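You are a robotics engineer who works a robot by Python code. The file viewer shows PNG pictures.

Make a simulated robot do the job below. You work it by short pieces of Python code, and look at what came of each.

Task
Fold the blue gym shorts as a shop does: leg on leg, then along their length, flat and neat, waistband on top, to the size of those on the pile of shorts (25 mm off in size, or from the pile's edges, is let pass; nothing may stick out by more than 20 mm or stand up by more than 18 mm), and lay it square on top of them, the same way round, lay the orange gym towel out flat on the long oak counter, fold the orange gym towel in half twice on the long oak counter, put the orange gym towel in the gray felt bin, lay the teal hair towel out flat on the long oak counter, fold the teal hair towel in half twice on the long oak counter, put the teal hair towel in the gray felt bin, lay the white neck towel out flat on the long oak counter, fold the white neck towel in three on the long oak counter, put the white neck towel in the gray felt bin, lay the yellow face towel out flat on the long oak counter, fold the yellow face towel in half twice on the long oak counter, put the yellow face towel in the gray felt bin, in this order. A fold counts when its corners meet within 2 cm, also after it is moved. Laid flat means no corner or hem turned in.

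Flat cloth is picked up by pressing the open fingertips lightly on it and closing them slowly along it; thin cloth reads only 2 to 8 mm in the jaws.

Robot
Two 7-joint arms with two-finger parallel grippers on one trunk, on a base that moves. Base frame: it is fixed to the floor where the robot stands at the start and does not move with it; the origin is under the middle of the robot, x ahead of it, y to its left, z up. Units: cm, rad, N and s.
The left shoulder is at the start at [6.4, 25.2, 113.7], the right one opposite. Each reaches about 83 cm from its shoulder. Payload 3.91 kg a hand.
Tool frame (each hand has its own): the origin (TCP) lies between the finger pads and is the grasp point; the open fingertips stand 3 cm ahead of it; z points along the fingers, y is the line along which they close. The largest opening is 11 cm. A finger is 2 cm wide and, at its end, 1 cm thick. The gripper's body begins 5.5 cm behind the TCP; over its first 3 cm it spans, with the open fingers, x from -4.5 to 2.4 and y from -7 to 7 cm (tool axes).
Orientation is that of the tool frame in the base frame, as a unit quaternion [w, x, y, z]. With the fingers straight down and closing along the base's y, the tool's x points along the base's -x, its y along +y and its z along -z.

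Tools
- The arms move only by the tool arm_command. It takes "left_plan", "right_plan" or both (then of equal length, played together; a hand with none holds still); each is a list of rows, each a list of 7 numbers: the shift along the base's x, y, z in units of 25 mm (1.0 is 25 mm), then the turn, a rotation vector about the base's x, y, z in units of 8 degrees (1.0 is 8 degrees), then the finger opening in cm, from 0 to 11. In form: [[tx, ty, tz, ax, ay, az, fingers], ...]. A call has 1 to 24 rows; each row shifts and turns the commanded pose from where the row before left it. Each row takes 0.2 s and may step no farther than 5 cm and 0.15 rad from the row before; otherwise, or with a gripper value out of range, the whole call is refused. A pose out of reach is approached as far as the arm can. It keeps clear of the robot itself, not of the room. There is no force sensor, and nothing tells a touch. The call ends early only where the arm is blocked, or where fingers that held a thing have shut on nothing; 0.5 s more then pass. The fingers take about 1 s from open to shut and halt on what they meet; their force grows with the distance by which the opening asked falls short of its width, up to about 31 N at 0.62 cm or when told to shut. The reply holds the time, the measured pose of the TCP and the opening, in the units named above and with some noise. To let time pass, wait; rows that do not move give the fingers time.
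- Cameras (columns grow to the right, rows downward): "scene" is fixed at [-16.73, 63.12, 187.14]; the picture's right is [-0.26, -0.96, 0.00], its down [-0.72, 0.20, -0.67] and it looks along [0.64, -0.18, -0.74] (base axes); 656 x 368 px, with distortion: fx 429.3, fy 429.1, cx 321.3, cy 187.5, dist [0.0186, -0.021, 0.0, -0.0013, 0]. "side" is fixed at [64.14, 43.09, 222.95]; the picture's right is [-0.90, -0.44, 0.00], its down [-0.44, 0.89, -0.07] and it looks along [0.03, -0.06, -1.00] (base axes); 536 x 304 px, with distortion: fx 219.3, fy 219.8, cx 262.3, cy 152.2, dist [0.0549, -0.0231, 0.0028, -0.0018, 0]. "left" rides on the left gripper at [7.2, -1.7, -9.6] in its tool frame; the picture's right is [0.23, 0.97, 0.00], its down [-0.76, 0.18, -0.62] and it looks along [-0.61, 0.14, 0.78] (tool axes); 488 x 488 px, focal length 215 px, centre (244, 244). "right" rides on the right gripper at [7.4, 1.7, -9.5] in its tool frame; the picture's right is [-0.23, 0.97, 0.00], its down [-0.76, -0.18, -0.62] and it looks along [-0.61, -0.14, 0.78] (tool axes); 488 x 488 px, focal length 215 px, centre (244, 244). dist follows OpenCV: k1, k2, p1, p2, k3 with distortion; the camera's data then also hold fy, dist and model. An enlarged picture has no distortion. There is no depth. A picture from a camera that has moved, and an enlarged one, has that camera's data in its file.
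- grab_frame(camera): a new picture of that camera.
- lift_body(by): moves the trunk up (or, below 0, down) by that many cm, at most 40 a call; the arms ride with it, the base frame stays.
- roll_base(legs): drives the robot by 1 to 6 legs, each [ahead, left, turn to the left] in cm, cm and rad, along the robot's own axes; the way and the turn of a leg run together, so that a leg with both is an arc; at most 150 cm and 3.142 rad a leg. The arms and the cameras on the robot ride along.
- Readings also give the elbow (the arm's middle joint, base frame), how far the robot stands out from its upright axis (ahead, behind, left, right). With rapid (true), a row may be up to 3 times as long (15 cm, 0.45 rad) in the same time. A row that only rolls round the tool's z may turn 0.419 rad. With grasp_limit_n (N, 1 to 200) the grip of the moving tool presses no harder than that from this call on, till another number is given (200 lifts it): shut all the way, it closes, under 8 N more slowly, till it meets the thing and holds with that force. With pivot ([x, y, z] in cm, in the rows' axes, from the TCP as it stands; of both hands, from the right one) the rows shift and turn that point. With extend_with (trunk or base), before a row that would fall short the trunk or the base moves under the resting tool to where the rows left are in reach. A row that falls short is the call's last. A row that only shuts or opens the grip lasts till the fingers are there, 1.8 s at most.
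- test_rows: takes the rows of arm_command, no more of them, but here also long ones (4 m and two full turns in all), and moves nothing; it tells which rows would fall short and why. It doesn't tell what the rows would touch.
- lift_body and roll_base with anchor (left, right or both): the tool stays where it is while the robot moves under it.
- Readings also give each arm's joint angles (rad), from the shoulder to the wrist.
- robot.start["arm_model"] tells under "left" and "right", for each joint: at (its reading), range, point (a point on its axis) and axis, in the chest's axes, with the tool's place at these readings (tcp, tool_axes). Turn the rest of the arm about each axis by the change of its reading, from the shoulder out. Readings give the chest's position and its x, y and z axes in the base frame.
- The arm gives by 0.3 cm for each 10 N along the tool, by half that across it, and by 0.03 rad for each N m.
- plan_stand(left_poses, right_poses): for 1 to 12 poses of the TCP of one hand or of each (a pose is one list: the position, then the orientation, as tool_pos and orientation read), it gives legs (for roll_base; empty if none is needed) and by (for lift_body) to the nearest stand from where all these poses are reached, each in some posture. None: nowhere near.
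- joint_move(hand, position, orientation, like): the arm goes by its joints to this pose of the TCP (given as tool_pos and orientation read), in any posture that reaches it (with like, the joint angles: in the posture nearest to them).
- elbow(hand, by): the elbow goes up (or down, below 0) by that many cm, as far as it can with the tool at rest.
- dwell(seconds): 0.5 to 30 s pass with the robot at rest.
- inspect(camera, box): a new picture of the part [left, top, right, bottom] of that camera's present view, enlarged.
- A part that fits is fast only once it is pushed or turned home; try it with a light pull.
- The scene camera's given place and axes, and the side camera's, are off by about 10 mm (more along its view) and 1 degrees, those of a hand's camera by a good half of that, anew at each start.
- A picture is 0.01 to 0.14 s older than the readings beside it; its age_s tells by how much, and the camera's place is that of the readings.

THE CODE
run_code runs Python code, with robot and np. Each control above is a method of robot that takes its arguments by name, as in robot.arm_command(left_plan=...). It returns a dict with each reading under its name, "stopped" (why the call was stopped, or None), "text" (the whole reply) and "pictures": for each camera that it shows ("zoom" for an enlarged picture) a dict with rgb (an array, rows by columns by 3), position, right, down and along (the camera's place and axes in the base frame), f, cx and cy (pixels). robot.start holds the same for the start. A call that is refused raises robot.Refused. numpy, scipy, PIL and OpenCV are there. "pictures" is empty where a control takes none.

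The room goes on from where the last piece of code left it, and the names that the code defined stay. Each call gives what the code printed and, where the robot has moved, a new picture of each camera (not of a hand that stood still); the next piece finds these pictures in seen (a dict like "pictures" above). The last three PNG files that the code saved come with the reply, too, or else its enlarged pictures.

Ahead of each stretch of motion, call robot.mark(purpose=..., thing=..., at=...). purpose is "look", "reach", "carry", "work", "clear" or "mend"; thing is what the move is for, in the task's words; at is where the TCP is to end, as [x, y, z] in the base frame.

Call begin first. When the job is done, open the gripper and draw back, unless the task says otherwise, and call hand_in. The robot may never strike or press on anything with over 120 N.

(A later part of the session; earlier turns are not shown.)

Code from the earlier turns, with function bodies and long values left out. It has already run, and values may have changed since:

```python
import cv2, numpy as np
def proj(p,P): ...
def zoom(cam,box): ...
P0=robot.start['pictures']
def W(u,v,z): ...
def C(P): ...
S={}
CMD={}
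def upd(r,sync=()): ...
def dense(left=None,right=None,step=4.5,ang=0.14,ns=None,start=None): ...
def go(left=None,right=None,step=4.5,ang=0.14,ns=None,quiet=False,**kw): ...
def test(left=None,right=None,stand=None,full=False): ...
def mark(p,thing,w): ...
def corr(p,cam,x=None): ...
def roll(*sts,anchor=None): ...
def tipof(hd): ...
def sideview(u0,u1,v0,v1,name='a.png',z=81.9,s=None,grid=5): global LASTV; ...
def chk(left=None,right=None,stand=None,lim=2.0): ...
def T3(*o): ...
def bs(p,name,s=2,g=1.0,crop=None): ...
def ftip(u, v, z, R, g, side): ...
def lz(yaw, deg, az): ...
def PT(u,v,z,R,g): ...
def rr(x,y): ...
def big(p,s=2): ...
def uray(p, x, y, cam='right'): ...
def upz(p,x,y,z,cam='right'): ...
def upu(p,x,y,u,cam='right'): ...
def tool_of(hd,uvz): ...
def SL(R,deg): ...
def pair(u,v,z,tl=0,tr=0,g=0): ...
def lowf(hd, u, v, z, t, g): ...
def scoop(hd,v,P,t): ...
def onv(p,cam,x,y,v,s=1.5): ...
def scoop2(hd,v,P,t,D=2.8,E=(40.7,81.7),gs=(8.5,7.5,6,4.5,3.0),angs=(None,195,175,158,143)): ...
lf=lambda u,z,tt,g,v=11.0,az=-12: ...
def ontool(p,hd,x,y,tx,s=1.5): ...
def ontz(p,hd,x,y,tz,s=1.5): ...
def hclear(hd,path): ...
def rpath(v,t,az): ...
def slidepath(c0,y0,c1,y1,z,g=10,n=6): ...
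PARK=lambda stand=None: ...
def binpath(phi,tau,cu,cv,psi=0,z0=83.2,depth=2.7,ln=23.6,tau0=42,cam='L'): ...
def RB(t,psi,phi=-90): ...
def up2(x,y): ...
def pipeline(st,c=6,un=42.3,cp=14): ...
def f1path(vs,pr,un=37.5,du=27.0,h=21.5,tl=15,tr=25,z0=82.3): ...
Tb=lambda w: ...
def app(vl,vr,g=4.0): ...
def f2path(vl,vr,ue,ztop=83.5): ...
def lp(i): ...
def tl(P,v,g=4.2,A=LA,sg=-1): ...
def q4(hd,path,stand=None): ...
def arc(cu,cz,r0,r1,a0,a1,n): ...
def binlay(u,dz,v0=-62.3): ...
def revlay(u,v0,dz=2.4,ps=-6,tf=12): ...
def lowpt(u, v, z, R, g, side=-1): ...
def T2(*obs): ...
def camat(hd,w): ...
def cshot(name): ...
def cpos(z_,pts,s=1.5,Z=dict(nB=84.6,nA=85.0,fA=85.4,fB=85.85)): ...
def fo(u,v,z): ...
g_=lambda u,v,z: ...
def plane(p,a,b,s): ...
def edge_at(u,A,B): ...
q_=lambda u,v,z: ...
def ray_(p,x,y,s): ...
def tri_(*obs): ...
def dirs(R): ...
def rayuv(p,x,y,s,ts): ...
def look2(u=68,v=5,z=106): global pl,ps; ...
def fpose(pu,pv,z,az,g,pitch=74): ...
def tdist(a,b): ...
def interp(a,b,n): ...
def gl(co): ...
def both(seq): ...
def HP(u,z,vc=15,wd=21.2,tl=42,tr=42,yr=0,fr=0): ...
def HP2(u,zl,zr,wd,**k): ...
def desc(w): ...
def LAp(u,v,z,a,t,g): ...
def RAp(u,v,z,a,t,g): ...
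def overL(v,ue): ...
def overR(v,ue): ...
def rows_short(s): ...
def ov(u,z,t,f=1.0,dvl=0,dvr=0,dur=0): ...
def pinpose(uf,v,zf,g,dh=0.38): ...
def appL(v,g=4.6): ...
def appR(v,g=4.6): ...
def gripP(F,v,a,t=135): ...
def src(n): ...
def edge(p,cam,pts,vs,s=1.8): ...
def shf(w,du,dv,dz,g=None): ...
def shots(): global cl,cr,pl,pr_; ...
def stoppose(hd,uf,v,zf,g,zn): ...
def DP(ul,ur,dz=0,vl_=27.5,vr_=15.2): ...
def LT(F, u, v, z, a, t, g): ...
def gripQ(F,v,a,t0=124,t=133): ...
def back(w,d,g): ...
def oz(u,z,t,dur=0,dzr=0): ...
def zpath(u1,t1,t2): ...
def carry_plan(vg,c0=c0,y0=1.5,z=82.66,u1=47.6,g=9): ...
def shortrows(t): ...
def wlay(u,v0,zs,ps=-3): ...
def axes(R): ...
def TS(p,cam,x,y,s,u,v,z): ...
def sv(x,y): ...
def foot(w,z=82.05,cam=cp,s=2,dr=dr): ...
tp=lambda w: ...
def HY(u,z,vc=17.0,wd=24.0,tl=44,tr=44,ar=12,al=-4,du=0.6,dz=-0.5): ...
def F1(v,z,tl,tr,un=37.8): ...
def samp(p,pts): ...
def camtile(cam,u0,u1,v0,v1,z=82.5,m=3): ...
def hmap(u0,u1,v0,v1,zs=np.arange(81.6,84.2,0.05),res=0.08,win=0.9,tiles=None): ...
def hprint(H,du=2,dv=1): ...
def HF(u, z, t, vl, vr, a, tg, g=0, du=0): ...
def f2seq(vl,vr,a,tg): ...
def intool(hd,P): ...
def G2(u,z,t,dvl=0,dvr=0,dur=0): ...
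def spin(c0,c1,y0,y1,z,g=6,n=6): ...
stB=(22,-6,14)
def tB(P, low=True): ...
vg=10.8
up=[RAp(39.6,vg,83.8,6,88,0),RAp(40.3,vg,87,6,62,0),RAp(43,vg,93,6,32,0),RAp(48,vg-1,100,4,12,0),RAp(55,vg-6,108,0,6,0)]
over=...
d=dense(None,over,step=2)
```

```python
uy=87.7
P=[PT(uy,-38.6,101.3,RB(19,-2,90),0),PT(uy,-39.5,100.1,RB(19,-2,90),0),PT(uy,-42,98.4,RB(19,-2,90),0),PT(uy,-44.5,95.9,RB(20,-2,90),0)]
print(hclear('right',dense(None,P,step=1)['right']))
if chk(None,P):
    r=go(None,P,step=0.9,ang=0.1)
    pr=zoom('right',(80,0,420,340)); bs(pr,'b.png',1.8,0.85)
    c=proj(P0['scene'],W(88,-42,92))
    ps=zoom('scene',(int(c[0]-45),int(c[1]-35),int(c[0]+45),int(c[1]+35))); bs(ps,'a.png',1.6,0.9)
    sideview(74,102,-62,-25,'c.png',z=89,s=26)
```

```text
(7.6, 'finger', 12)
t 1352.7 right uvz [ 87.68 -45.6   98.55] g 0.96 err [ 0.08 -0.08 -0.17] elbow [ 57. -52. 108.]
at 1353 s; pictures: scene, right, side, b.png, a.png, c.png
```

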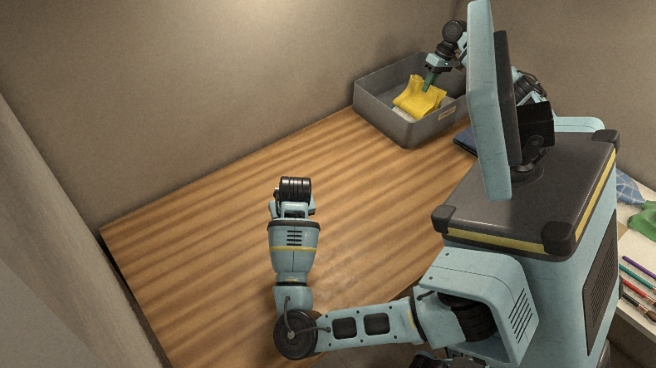

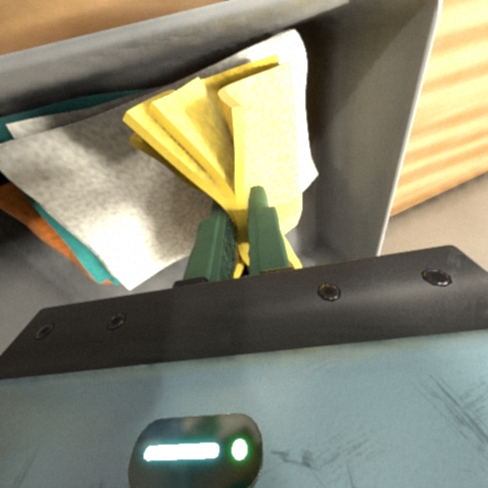

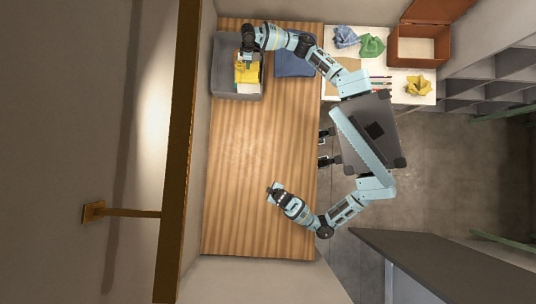

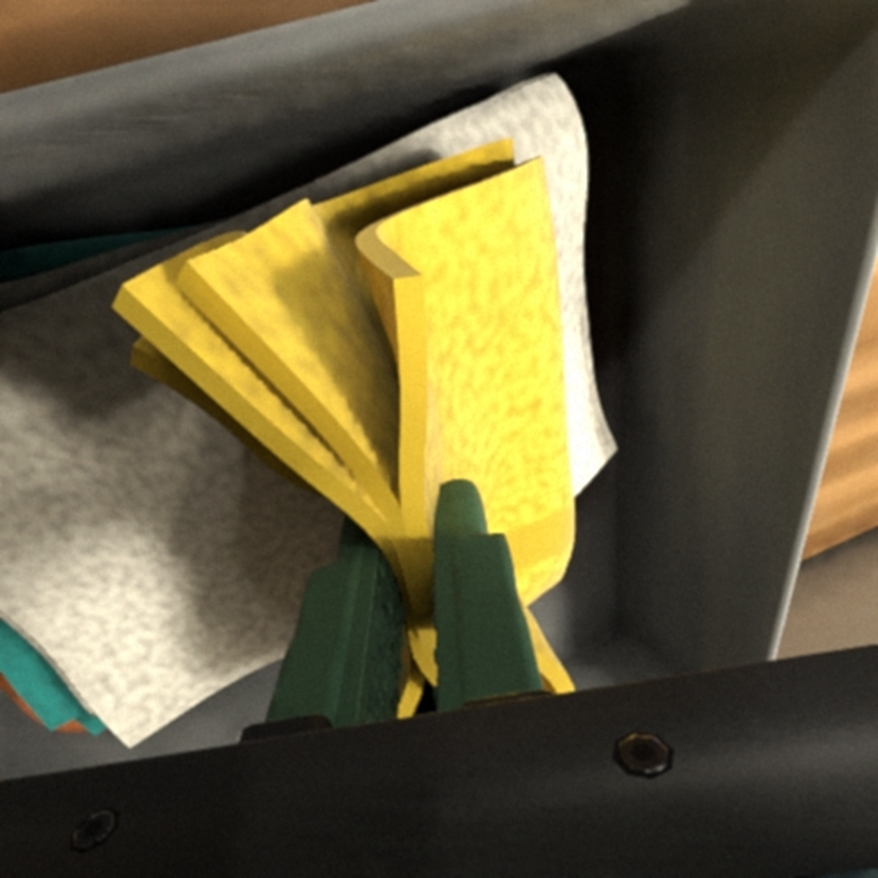

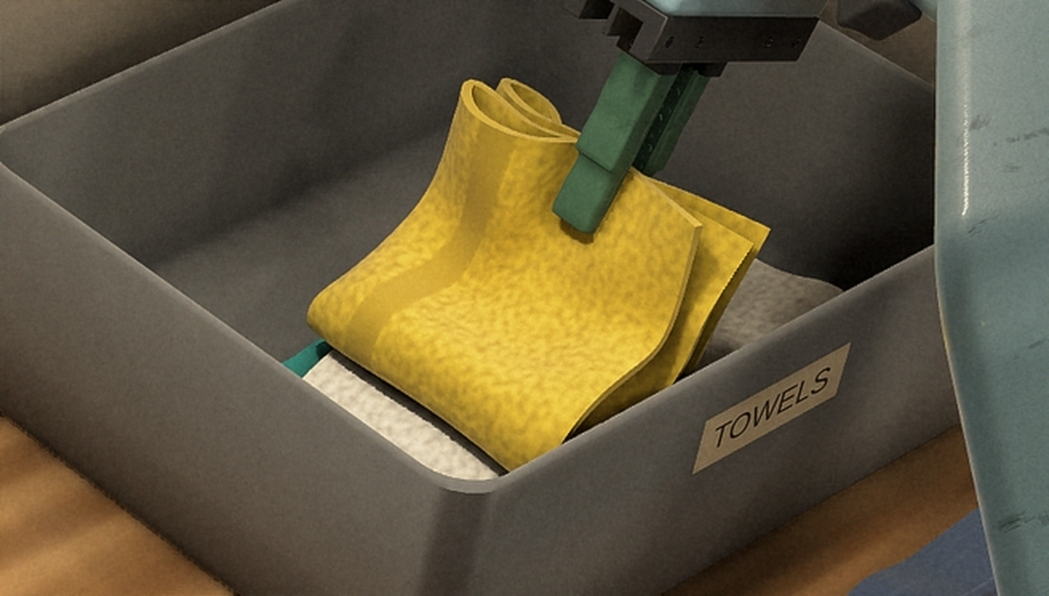

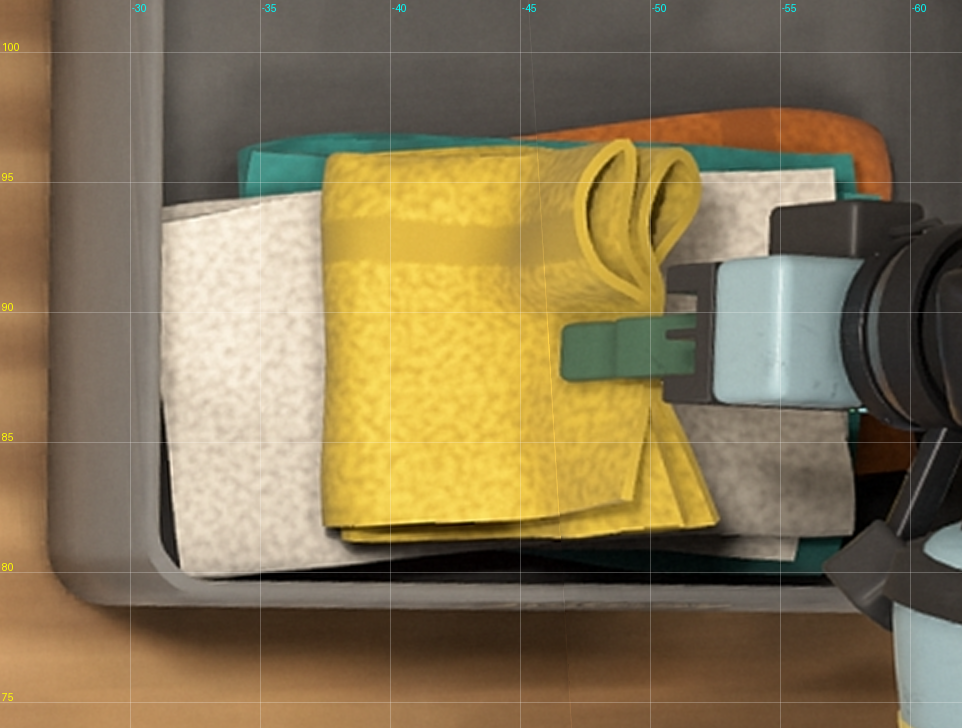

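```python
prA=pr
P=[PT(uy,-46.2,94.0,RB(21,-2,90),0),PT(uy,-47.6,92.2,RB(23,-2,90),0)]
print(hclear('right',dense(None,P,step=1)['right']))
if chk(None,P):
    r=go(None,P,step=0.8,ang=0.1)
    pr=zoom('right',(60,20,320,280)); bs(pr,'b.png',1.8,0.85)
    c=proj(P0['scene'],W(88,-45,91))
    ps=zoom('scene',(int(c[0]-40),int(c[1]-30),int(c[0]+40),int(c[1]+30))); bs(ps,'a.png',1.6,0.9)
    sideview(74,102,-62,-25,'c.png',z=89,s=26)
```

```text
(6.8, 'body', 5)
t 1355.2 right uvz [ 87.66 -48.84  94.79] g 0.96 err [ 0.07 -0.07 -0.17] elbow [ 57. -52. 107.]
at 1355 s; pictures: scene, right, side, b.png, a.png, c.png
```

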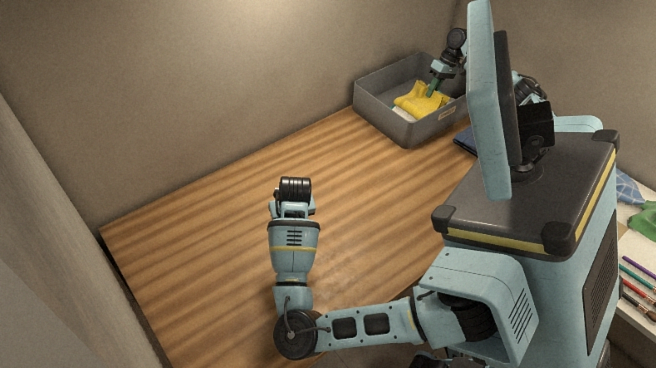

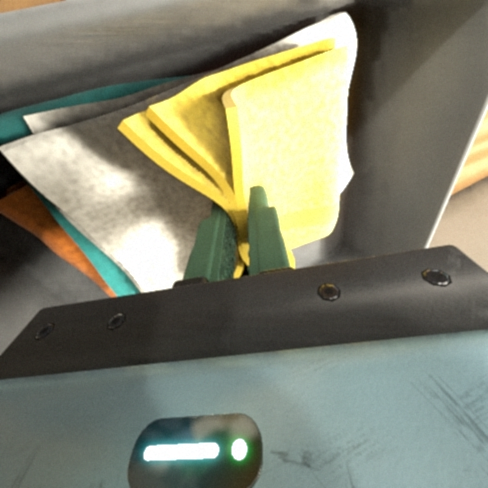

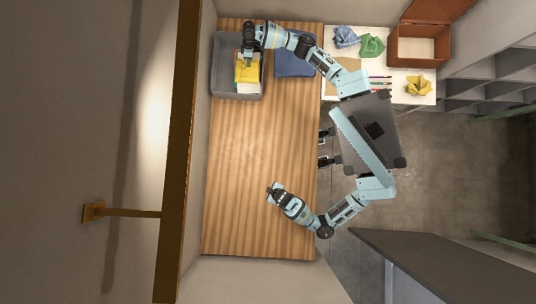

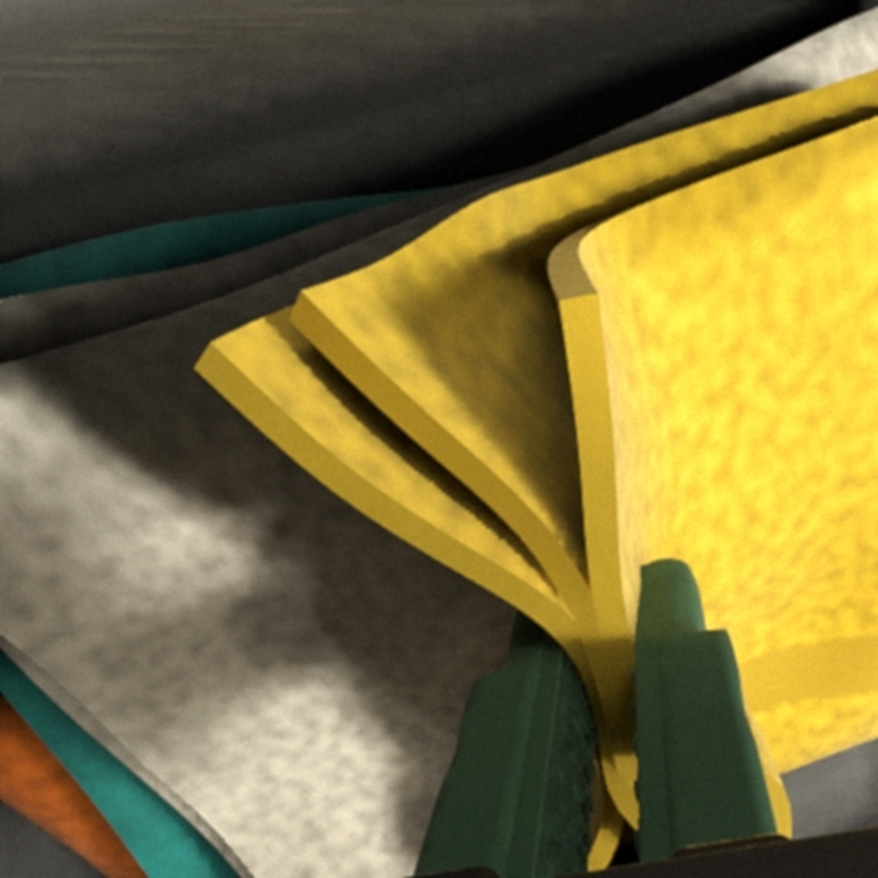

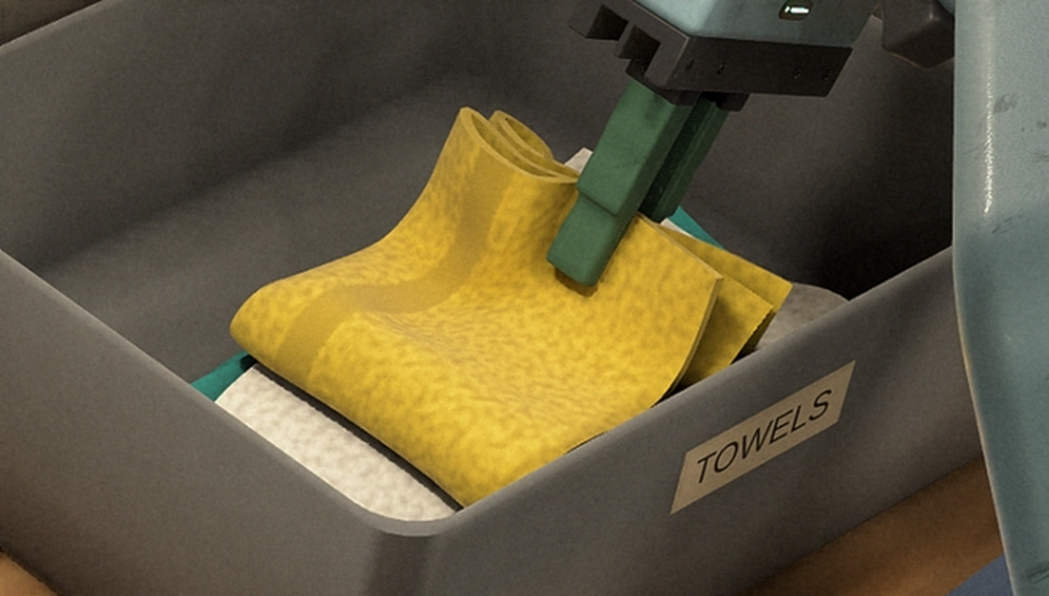

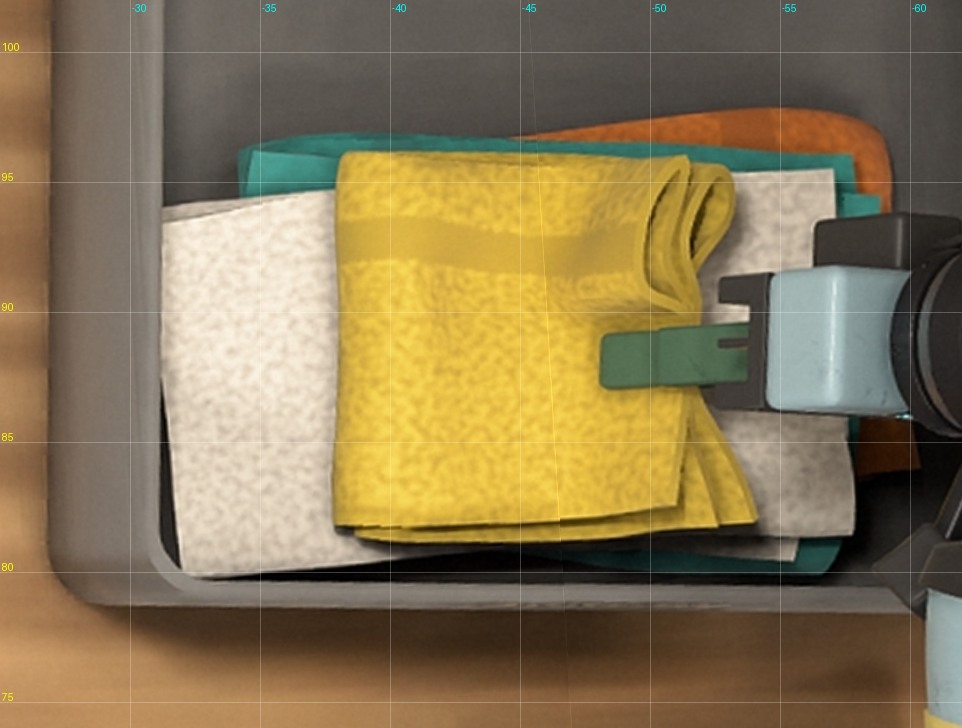

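```python
P=[PT(uy,-48.6,90.8,RB(28,-2,90),0),PT(uy,-49.2,89.6,RB(34,-2,90),0)]
rel_=[ftip(uy,-48.85,89.9,RB(32,-2,90),1.9,1),ftip(uy,-48.9,90.1,RB(22,-2,90),3.0,1),ftip(uy,-48.9,90.1,RB(12,-2,90),4.6,1)]
print(hclear('right',dense(None,P+rel_,step=1)['right']),test(None,P+rel_))
if chk(None,P):
    r=go(None,P,step=0.7,ang=0.08)
    print(tipof('right'))
    pr=zoom('right',(60,20,320,280)); bs(pr,'b.png',1.8,0.85)
    c=proj(P0['scene'],W(88,-45,91))
    ps=zoom('scene',(int(c[0]-40),int(c[1]-30),int(c[0]+40),int(c[1]+30))); bs(ps,'a.png',1.6,0.9)
    sideview(74,102,-62,-25,'c.png',z=89,s=26)
```

```text
(4.3, 'body', 3) every row is in reach
t 1357.0 right uvz [ 87.66 -50.89  92.01] g 0.97 err [ 0.07 -0.01 -0.08] elbow [ 58. -51. 107.]
[ 87.75 -49.2   89.51]
at 1357 s; pictures: scene, right, side, b.png, a.png, c.png
```

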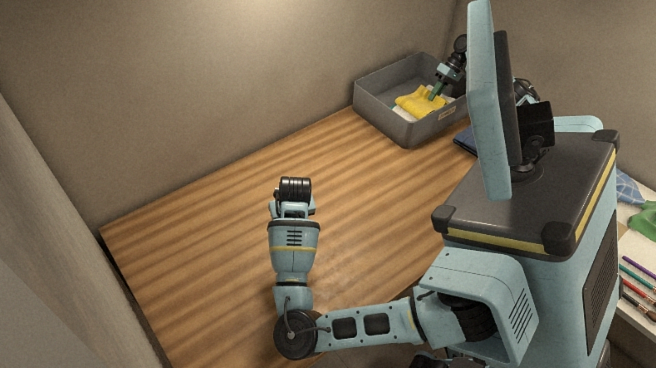

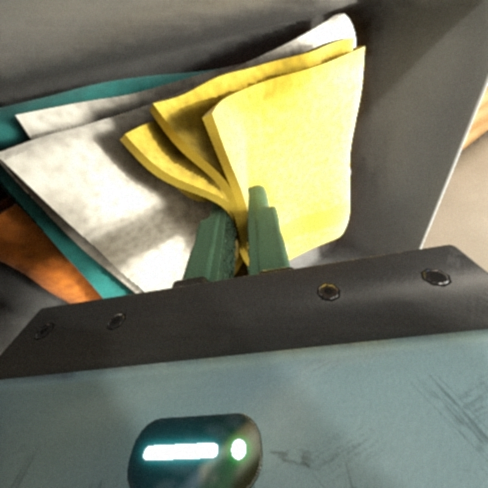

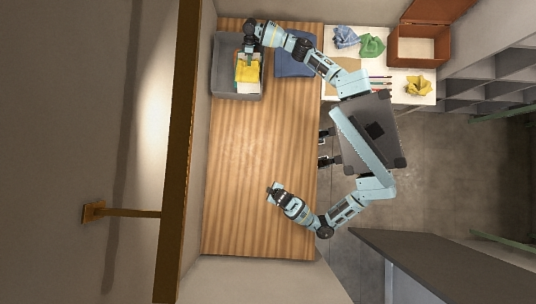

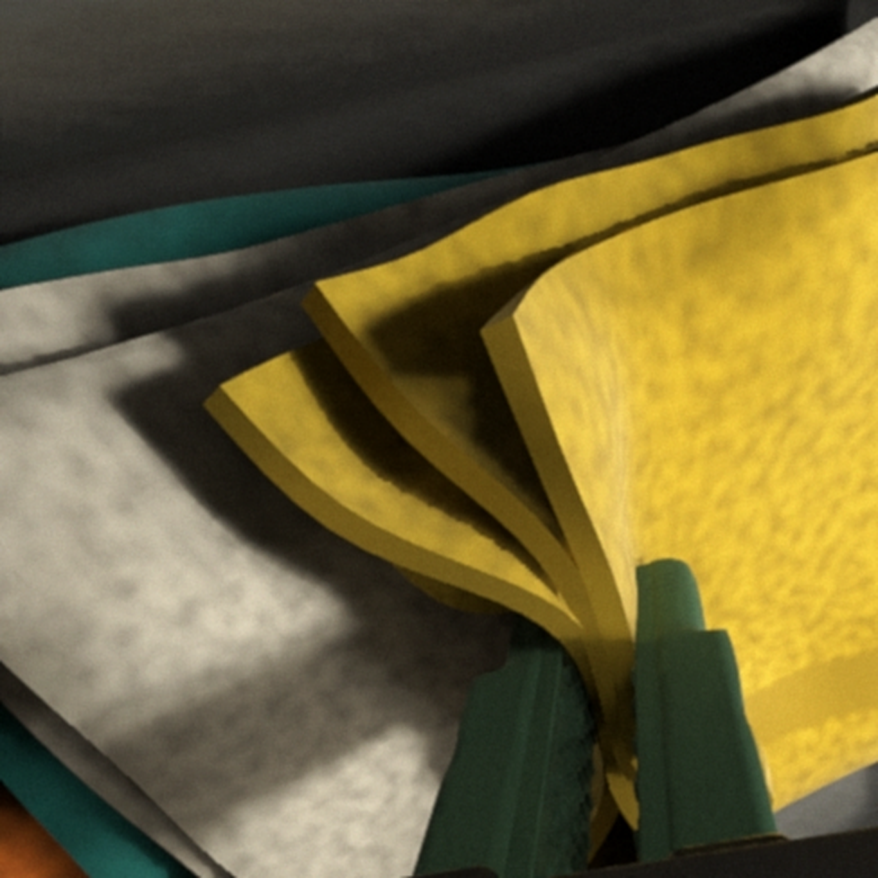

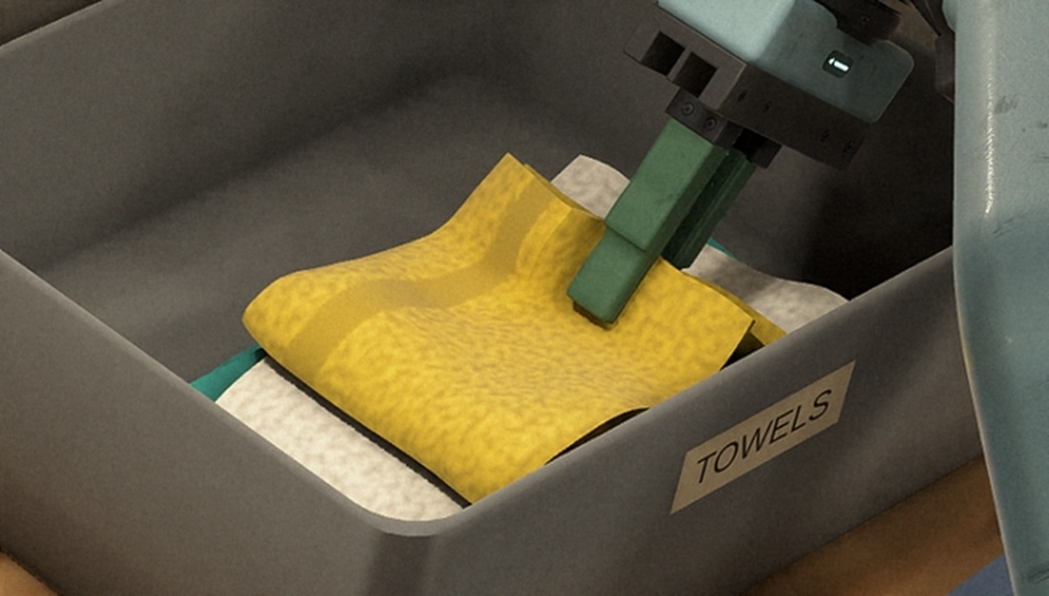

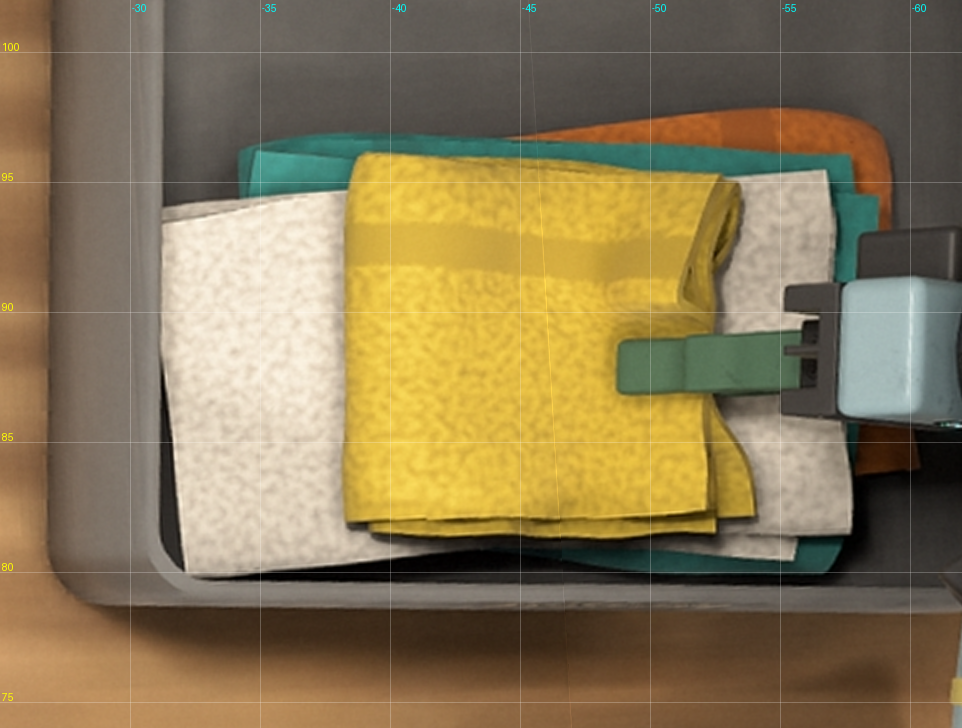

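```python
P=[PT(uy,-49.85,89.45,RB(37,-2,90),0)]
print(hclear('right',P))
if chk(None,P):
    r=go(None,P,ns=[3])
    print(tipof('right'))
    pr=zoom('right',(60,20,320,280)); bs(pr,'b.png',1.8,0.85)
    sideview(74,102,-62,-25,'c.png',z=89,s=26)
```

```text
(2.9, 'body', 0)
t 1358.0 right uvz [ 87.61 -51.62  91.79] g 0.98 err [ 0.02  0.03 -0.05] elbow [ 59. -50. 107.]
[ 87.71 -49.83  89.37]
at 1358 s; pictures: scene, right, side, b.png, c.png
```

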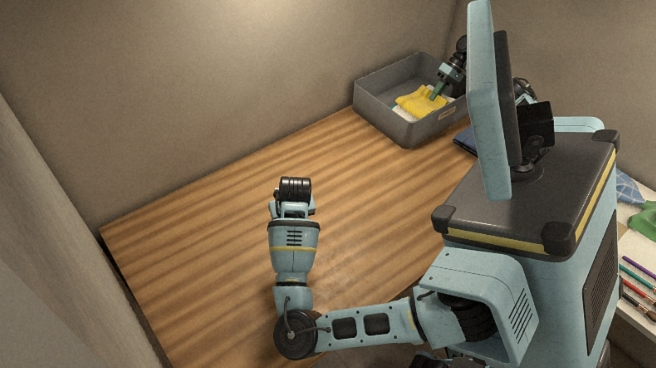

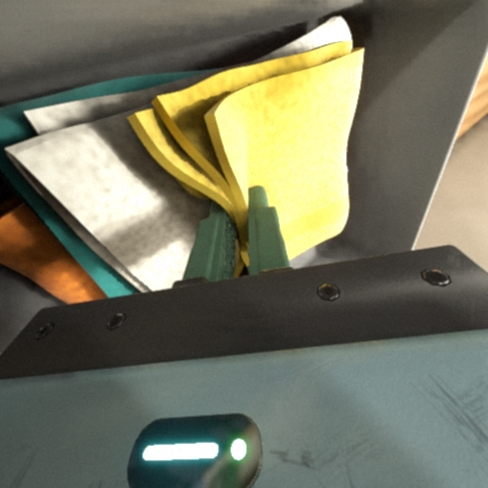

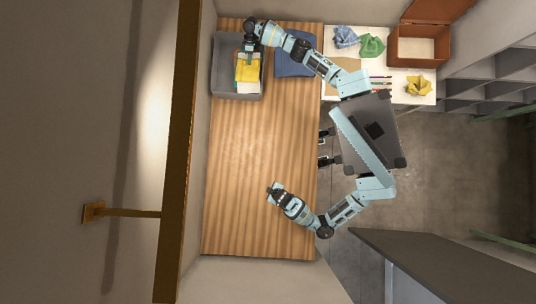

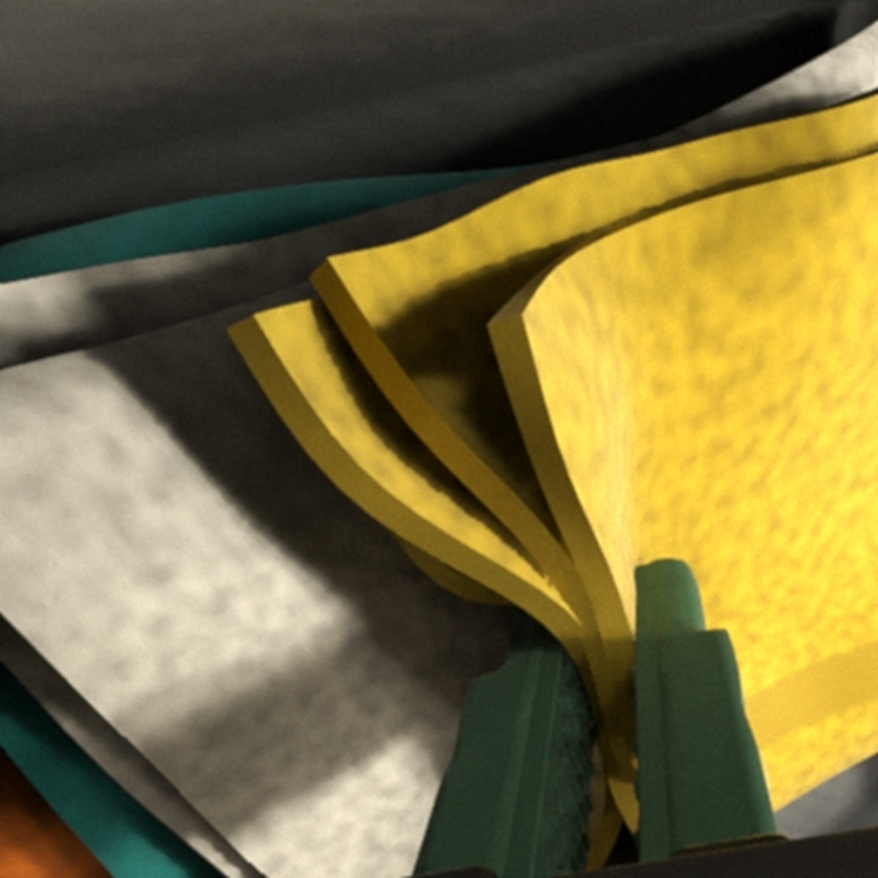

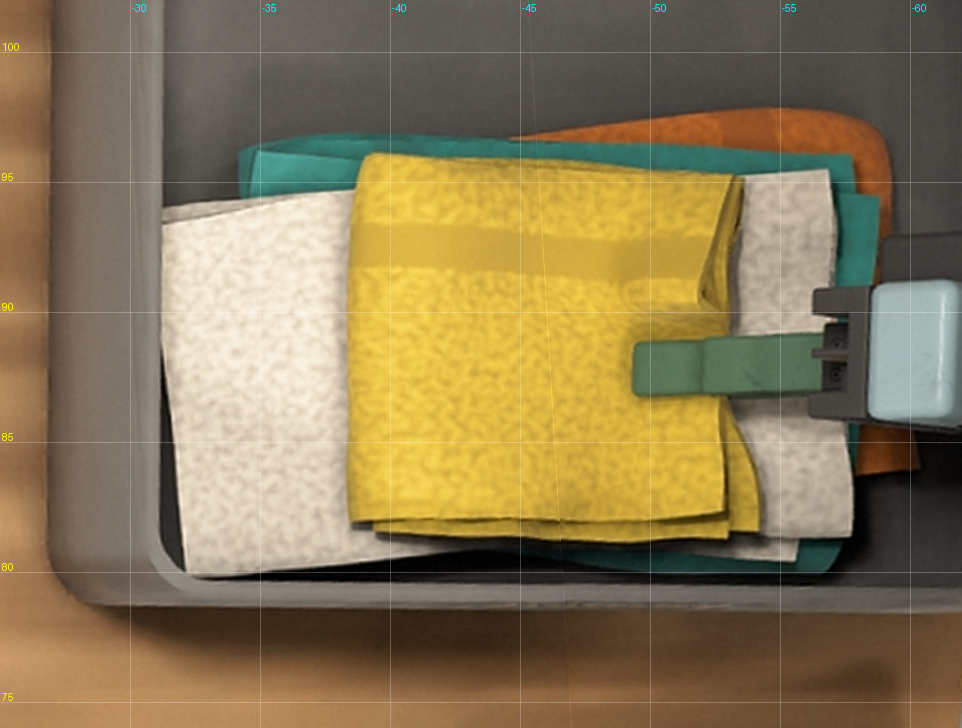

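```python
rel_=[ftip(uy,-49.5,89.85,RB(33,-2,90),1.9,1),ftip(uy,-49.6,90.05,RB(22,-2,90),3.2,1),ftip(uy,-49.7,90.05,RB(11,-2,90),5.3,1)]
print(hclear('right',dense(None,rel_,step=1)['right']))
if chk(None,rel_):
    mark('clear','yellow face towel',PT(88,-57,97,RB(5,-8,90),5.3))
    r=go(None,rel_,step=1.0,ang=0.11)
    pr=zoom('right',(100,20,380,300)); bs(pr,'b.png',1.8,0.85)
    sideview(74,102,-62,-25,'c.png',z=89,s=26)
```

```text
(3.6, 'body', 0)
t 1359.5 right uvz [ 87.66 -52.87  92.41] g 5.27 err [ 0.07  0.   -0.08] elbow [ 57. -53. 107.]
at 1359 s; pictures: scene, right, side, b.png, c.png
```

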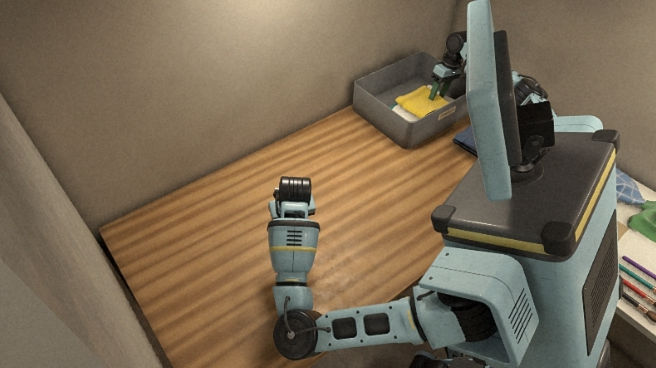

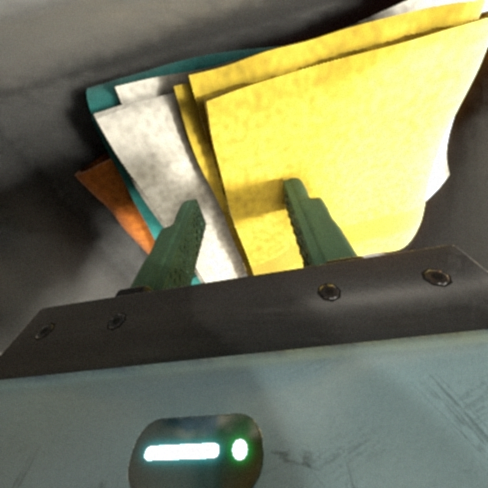

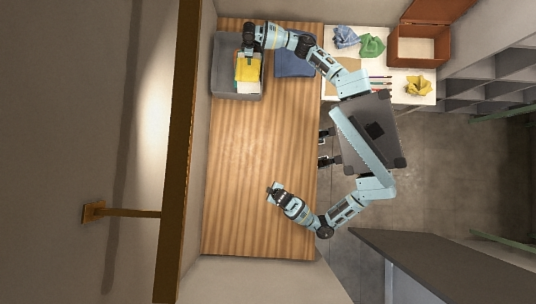

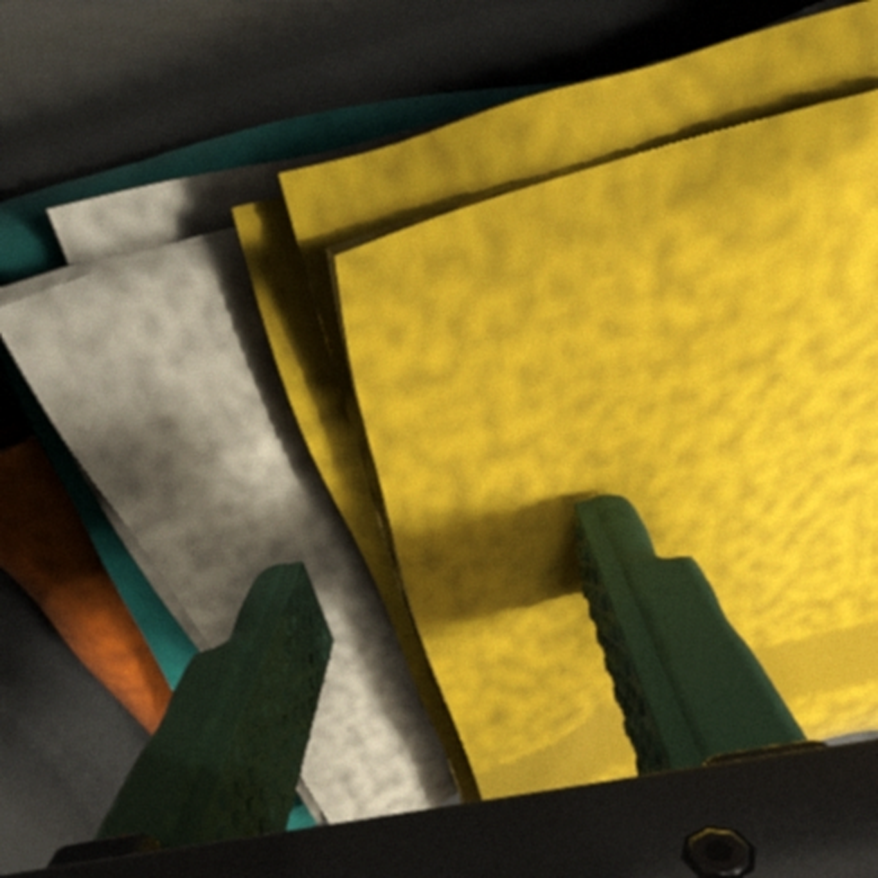

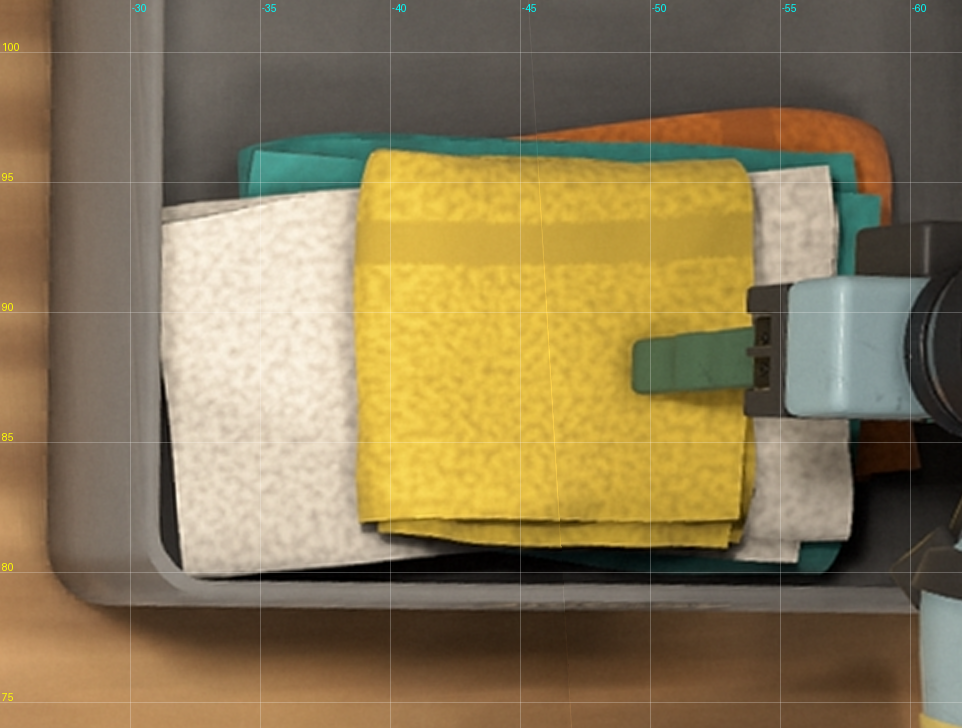

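```python
cA=corr(prA,'right'); o,dd=ray_(cA,135,348,1.8)
clampA=W(87.7,-44.5,95.73)-1.55*RB(20,-2,90)[:,2]
for t in np.arange(6,22,1.0):
    X=o+t*dd; print(C(X).round(1),round(np.linalg.norm(X-clampA),1))
prR=pr
print('c1',TS(pr,'right',333,254,1.8,*sv(739,521)),'c2',TS(pr,'right',281,172,1.8,*sv(727,547)),'c3',TS(pr,'right',233,209,1.8,*sv(743,541)))
P=[ftip(uy,-49.8,92.5,RB(12,-2,90),5.3,1),PT(88.5,-57,96.5,RB(26,-6,90),5.3),PT(88,-59.5,97.3,RB(40,-14,90),5.3)]
print(hclear('right',dense(None,P,step=1)['right']),test(None,P),[C(w[0]+w[1]@np.array([7.4,1.7,-9.5])).round(1) for w in P])
```

```text
[ 81.3 -47.8 101.5] 8.1
[ 81.4 -47.9 100.5] 7.6
[ 81.5 -48.   99.5] 7.2
[ 81.6 -48.2  98.5] 6.9
[ 81.7 -48.3  97.5] 6.7
[ 81.9 -48.4  96.5] 6.7
[ 82.  -48.5  95.5] 6.9
[ 82.1 -48.7  94.6] 7.2
[ 82.2 -48.8  93.6] 7.6
[ 82.3 -48.9  92.6] 8.1
[ 82.4 -49.   91.6] 8.7
[ 82.5 -49.1  90.6] 9.3
[ 82.6 -49.3  89.6] 10.0
[ 82.7 -49.4  88.6] 10.8
[ 82.8 -49.5  87.6] 11.6
[ 82.9 -49.6  86.7] 12.4
c1 (array([ 81.7 , -52.67,  90.44]), 0.2) c2 (array([ 80.73, -52.97,  89.04]), 0.23) c3 (array([ 80.97, -53.82,  88.57]), 0.24)
(3.2, 'finger', 13) right hand would fall short: row 3 (row 3: the arm is stretched; short by 3.3 cm and 0.279 rad; no clear posture reaches the last pose from here; it does with the base 0. [array([ 79.9, -53.3, 104.3]), array([ 79.8, -60.6, 107.7]), array([ 77.8, -64.8, 106.3])]
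at 1359 s; pictures: scene, side
```

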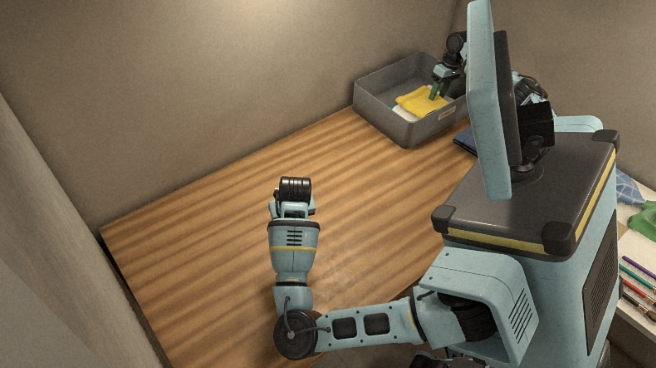

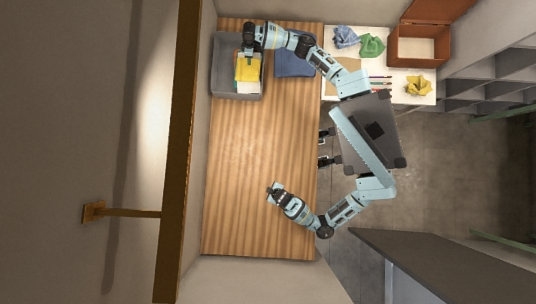

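```python
P=[ftip(uy,-49.8,92.5,RB(12,-2,90),5.3,1),PT(88.5,-57.5,96.5,RB(22,-6,90),5.3)]
if chk(None,P):
    r=go(None,P,step=[1.5,2.5],ang=0.11)
    r=robot.dwell(seconds=1.0); upd(r)
    pr=zoom('right',(140,70,300,230)); bs(pr,'b.png',1.8,0.8)
    pr5=zoom('right',(100,50,420,370)); bs(pr5,'a.png',1.8,0.85)
    sideview(74,102,-62,-25,'c.png',z=89,s=26)
```

```text
t 1361.2 right uvz [ 88.2  -58.73  99.17] g 5.26 err [ 0.02 -0.11 -0.1 ] elbow [ 60. -50. 113.]
at 1362 s; pictures: scene, right, side, b.png, a.png, c.png
```

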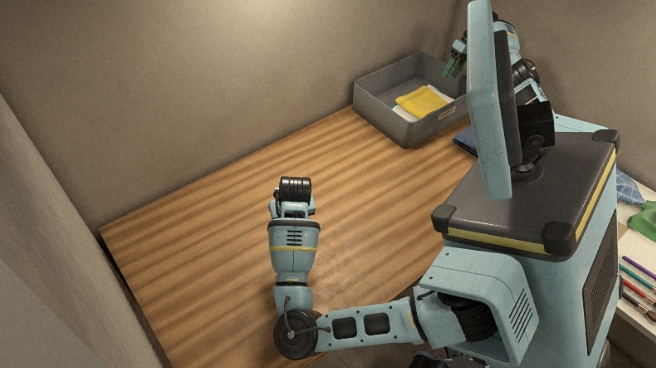

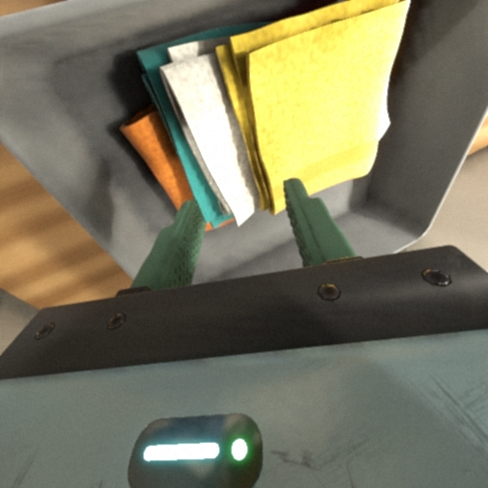

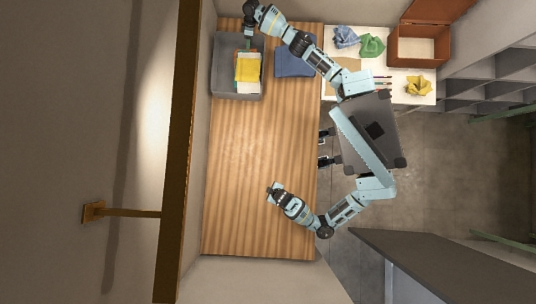

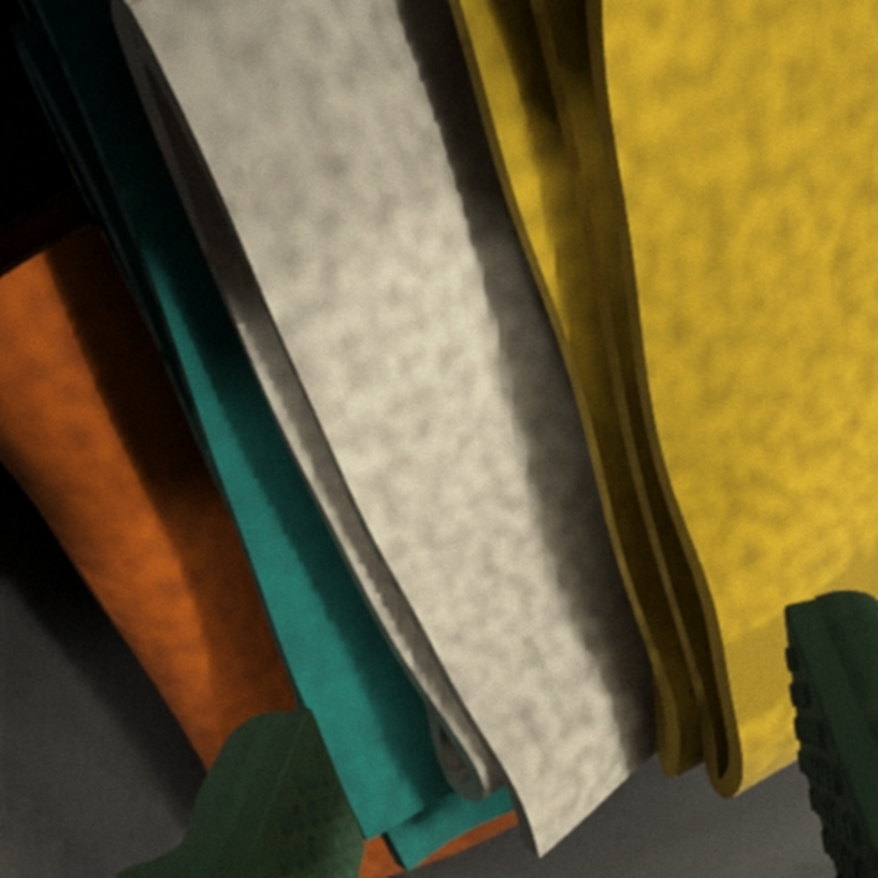

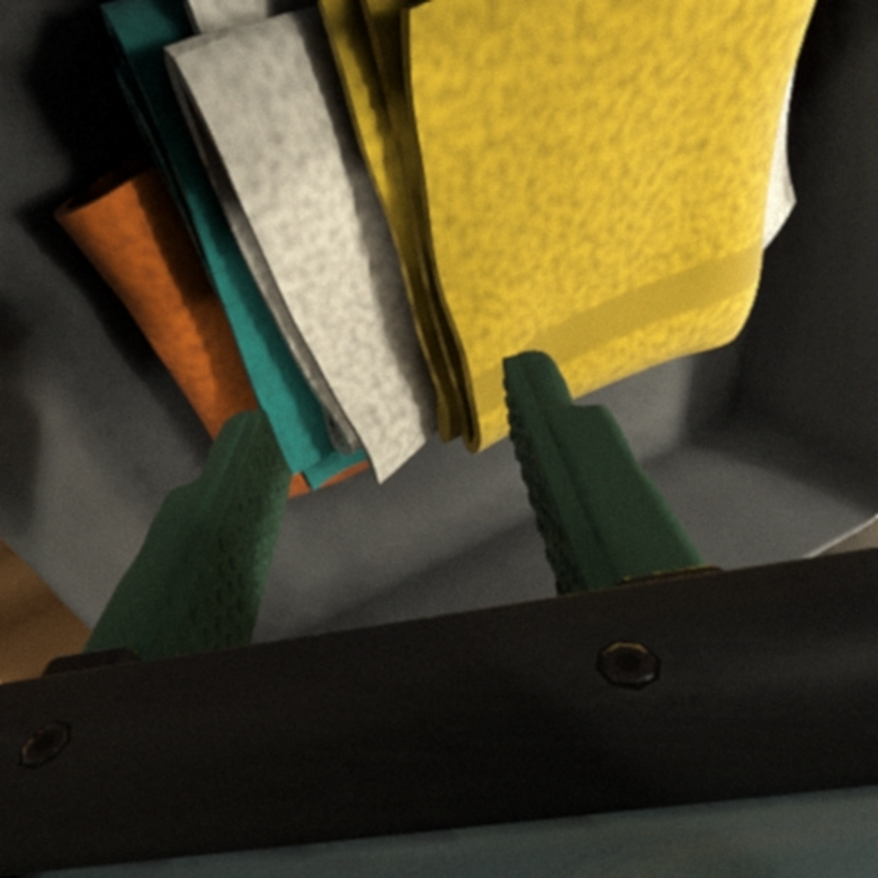

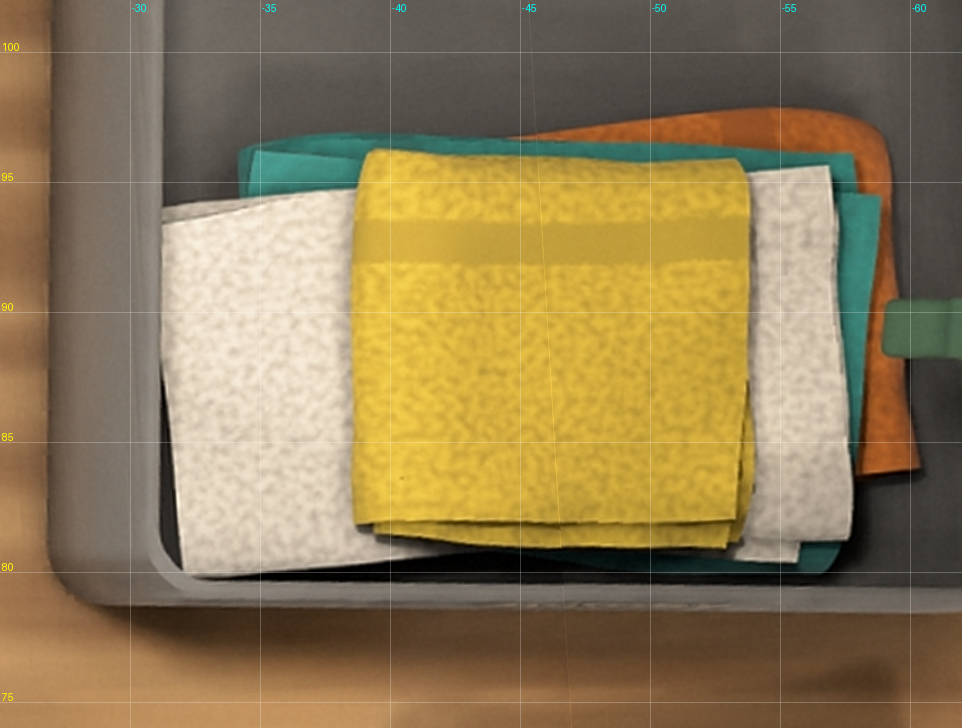

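```python
pz=zoom('right',(195,20,285,110)); bs(pz,'a.png',2,0.7)
sideview(77,89,-59,-47,'b.png',z=89,s=70,grid=1)
ta=camtile('side',79,92,-58,-44,89); tb=corr(zoom('right',(150,0,350,200)),'right')
H=hmap(80.5,90,-57.5,-45,zs=np.arange(86.5,92,0.05),tiles=(ta,tb),win=0.6); hprint(H,1,1)
```

```text
v: -45.5 -46.5 -47.6 -48.6 -49.6 -50.7 -51.7 -52.8 -53.8 -54.8 -55.9 -56.9
 89.5  5.45     .  9.35     .     .     .     .  8.60  4.80  6.30  9.10  7.10
 88.5     .     .     .     .     .     .     .  8.40     .  6.25  9.10     .
 87.4     .     .  5.05     .     .     .     .  8.35     .  6.30  9.35     .
 86.4     .  7.60  5.05  5.05     .     .     .  8.30  8.10  6.35  9.35     .
 85.4     .     .  5.70     .  9.80     .     .  8.30  6.45  6.40  9.45     .
 84.3     .     .     .     .     .     .     .  8.20  6.30  6.50  9.70     .
 83.3     .     .     .     .     .     .     .  8.20  6.15  6.35  9.70     .
 82.2     .     .     .     .     .     .     .  8.20  6.00  6.00  9.45     .
 81.2     .     .     .     .     .     .     .     .     .     .  8.00  7.25
at 1362 s; pictures: a.png, b.png
```

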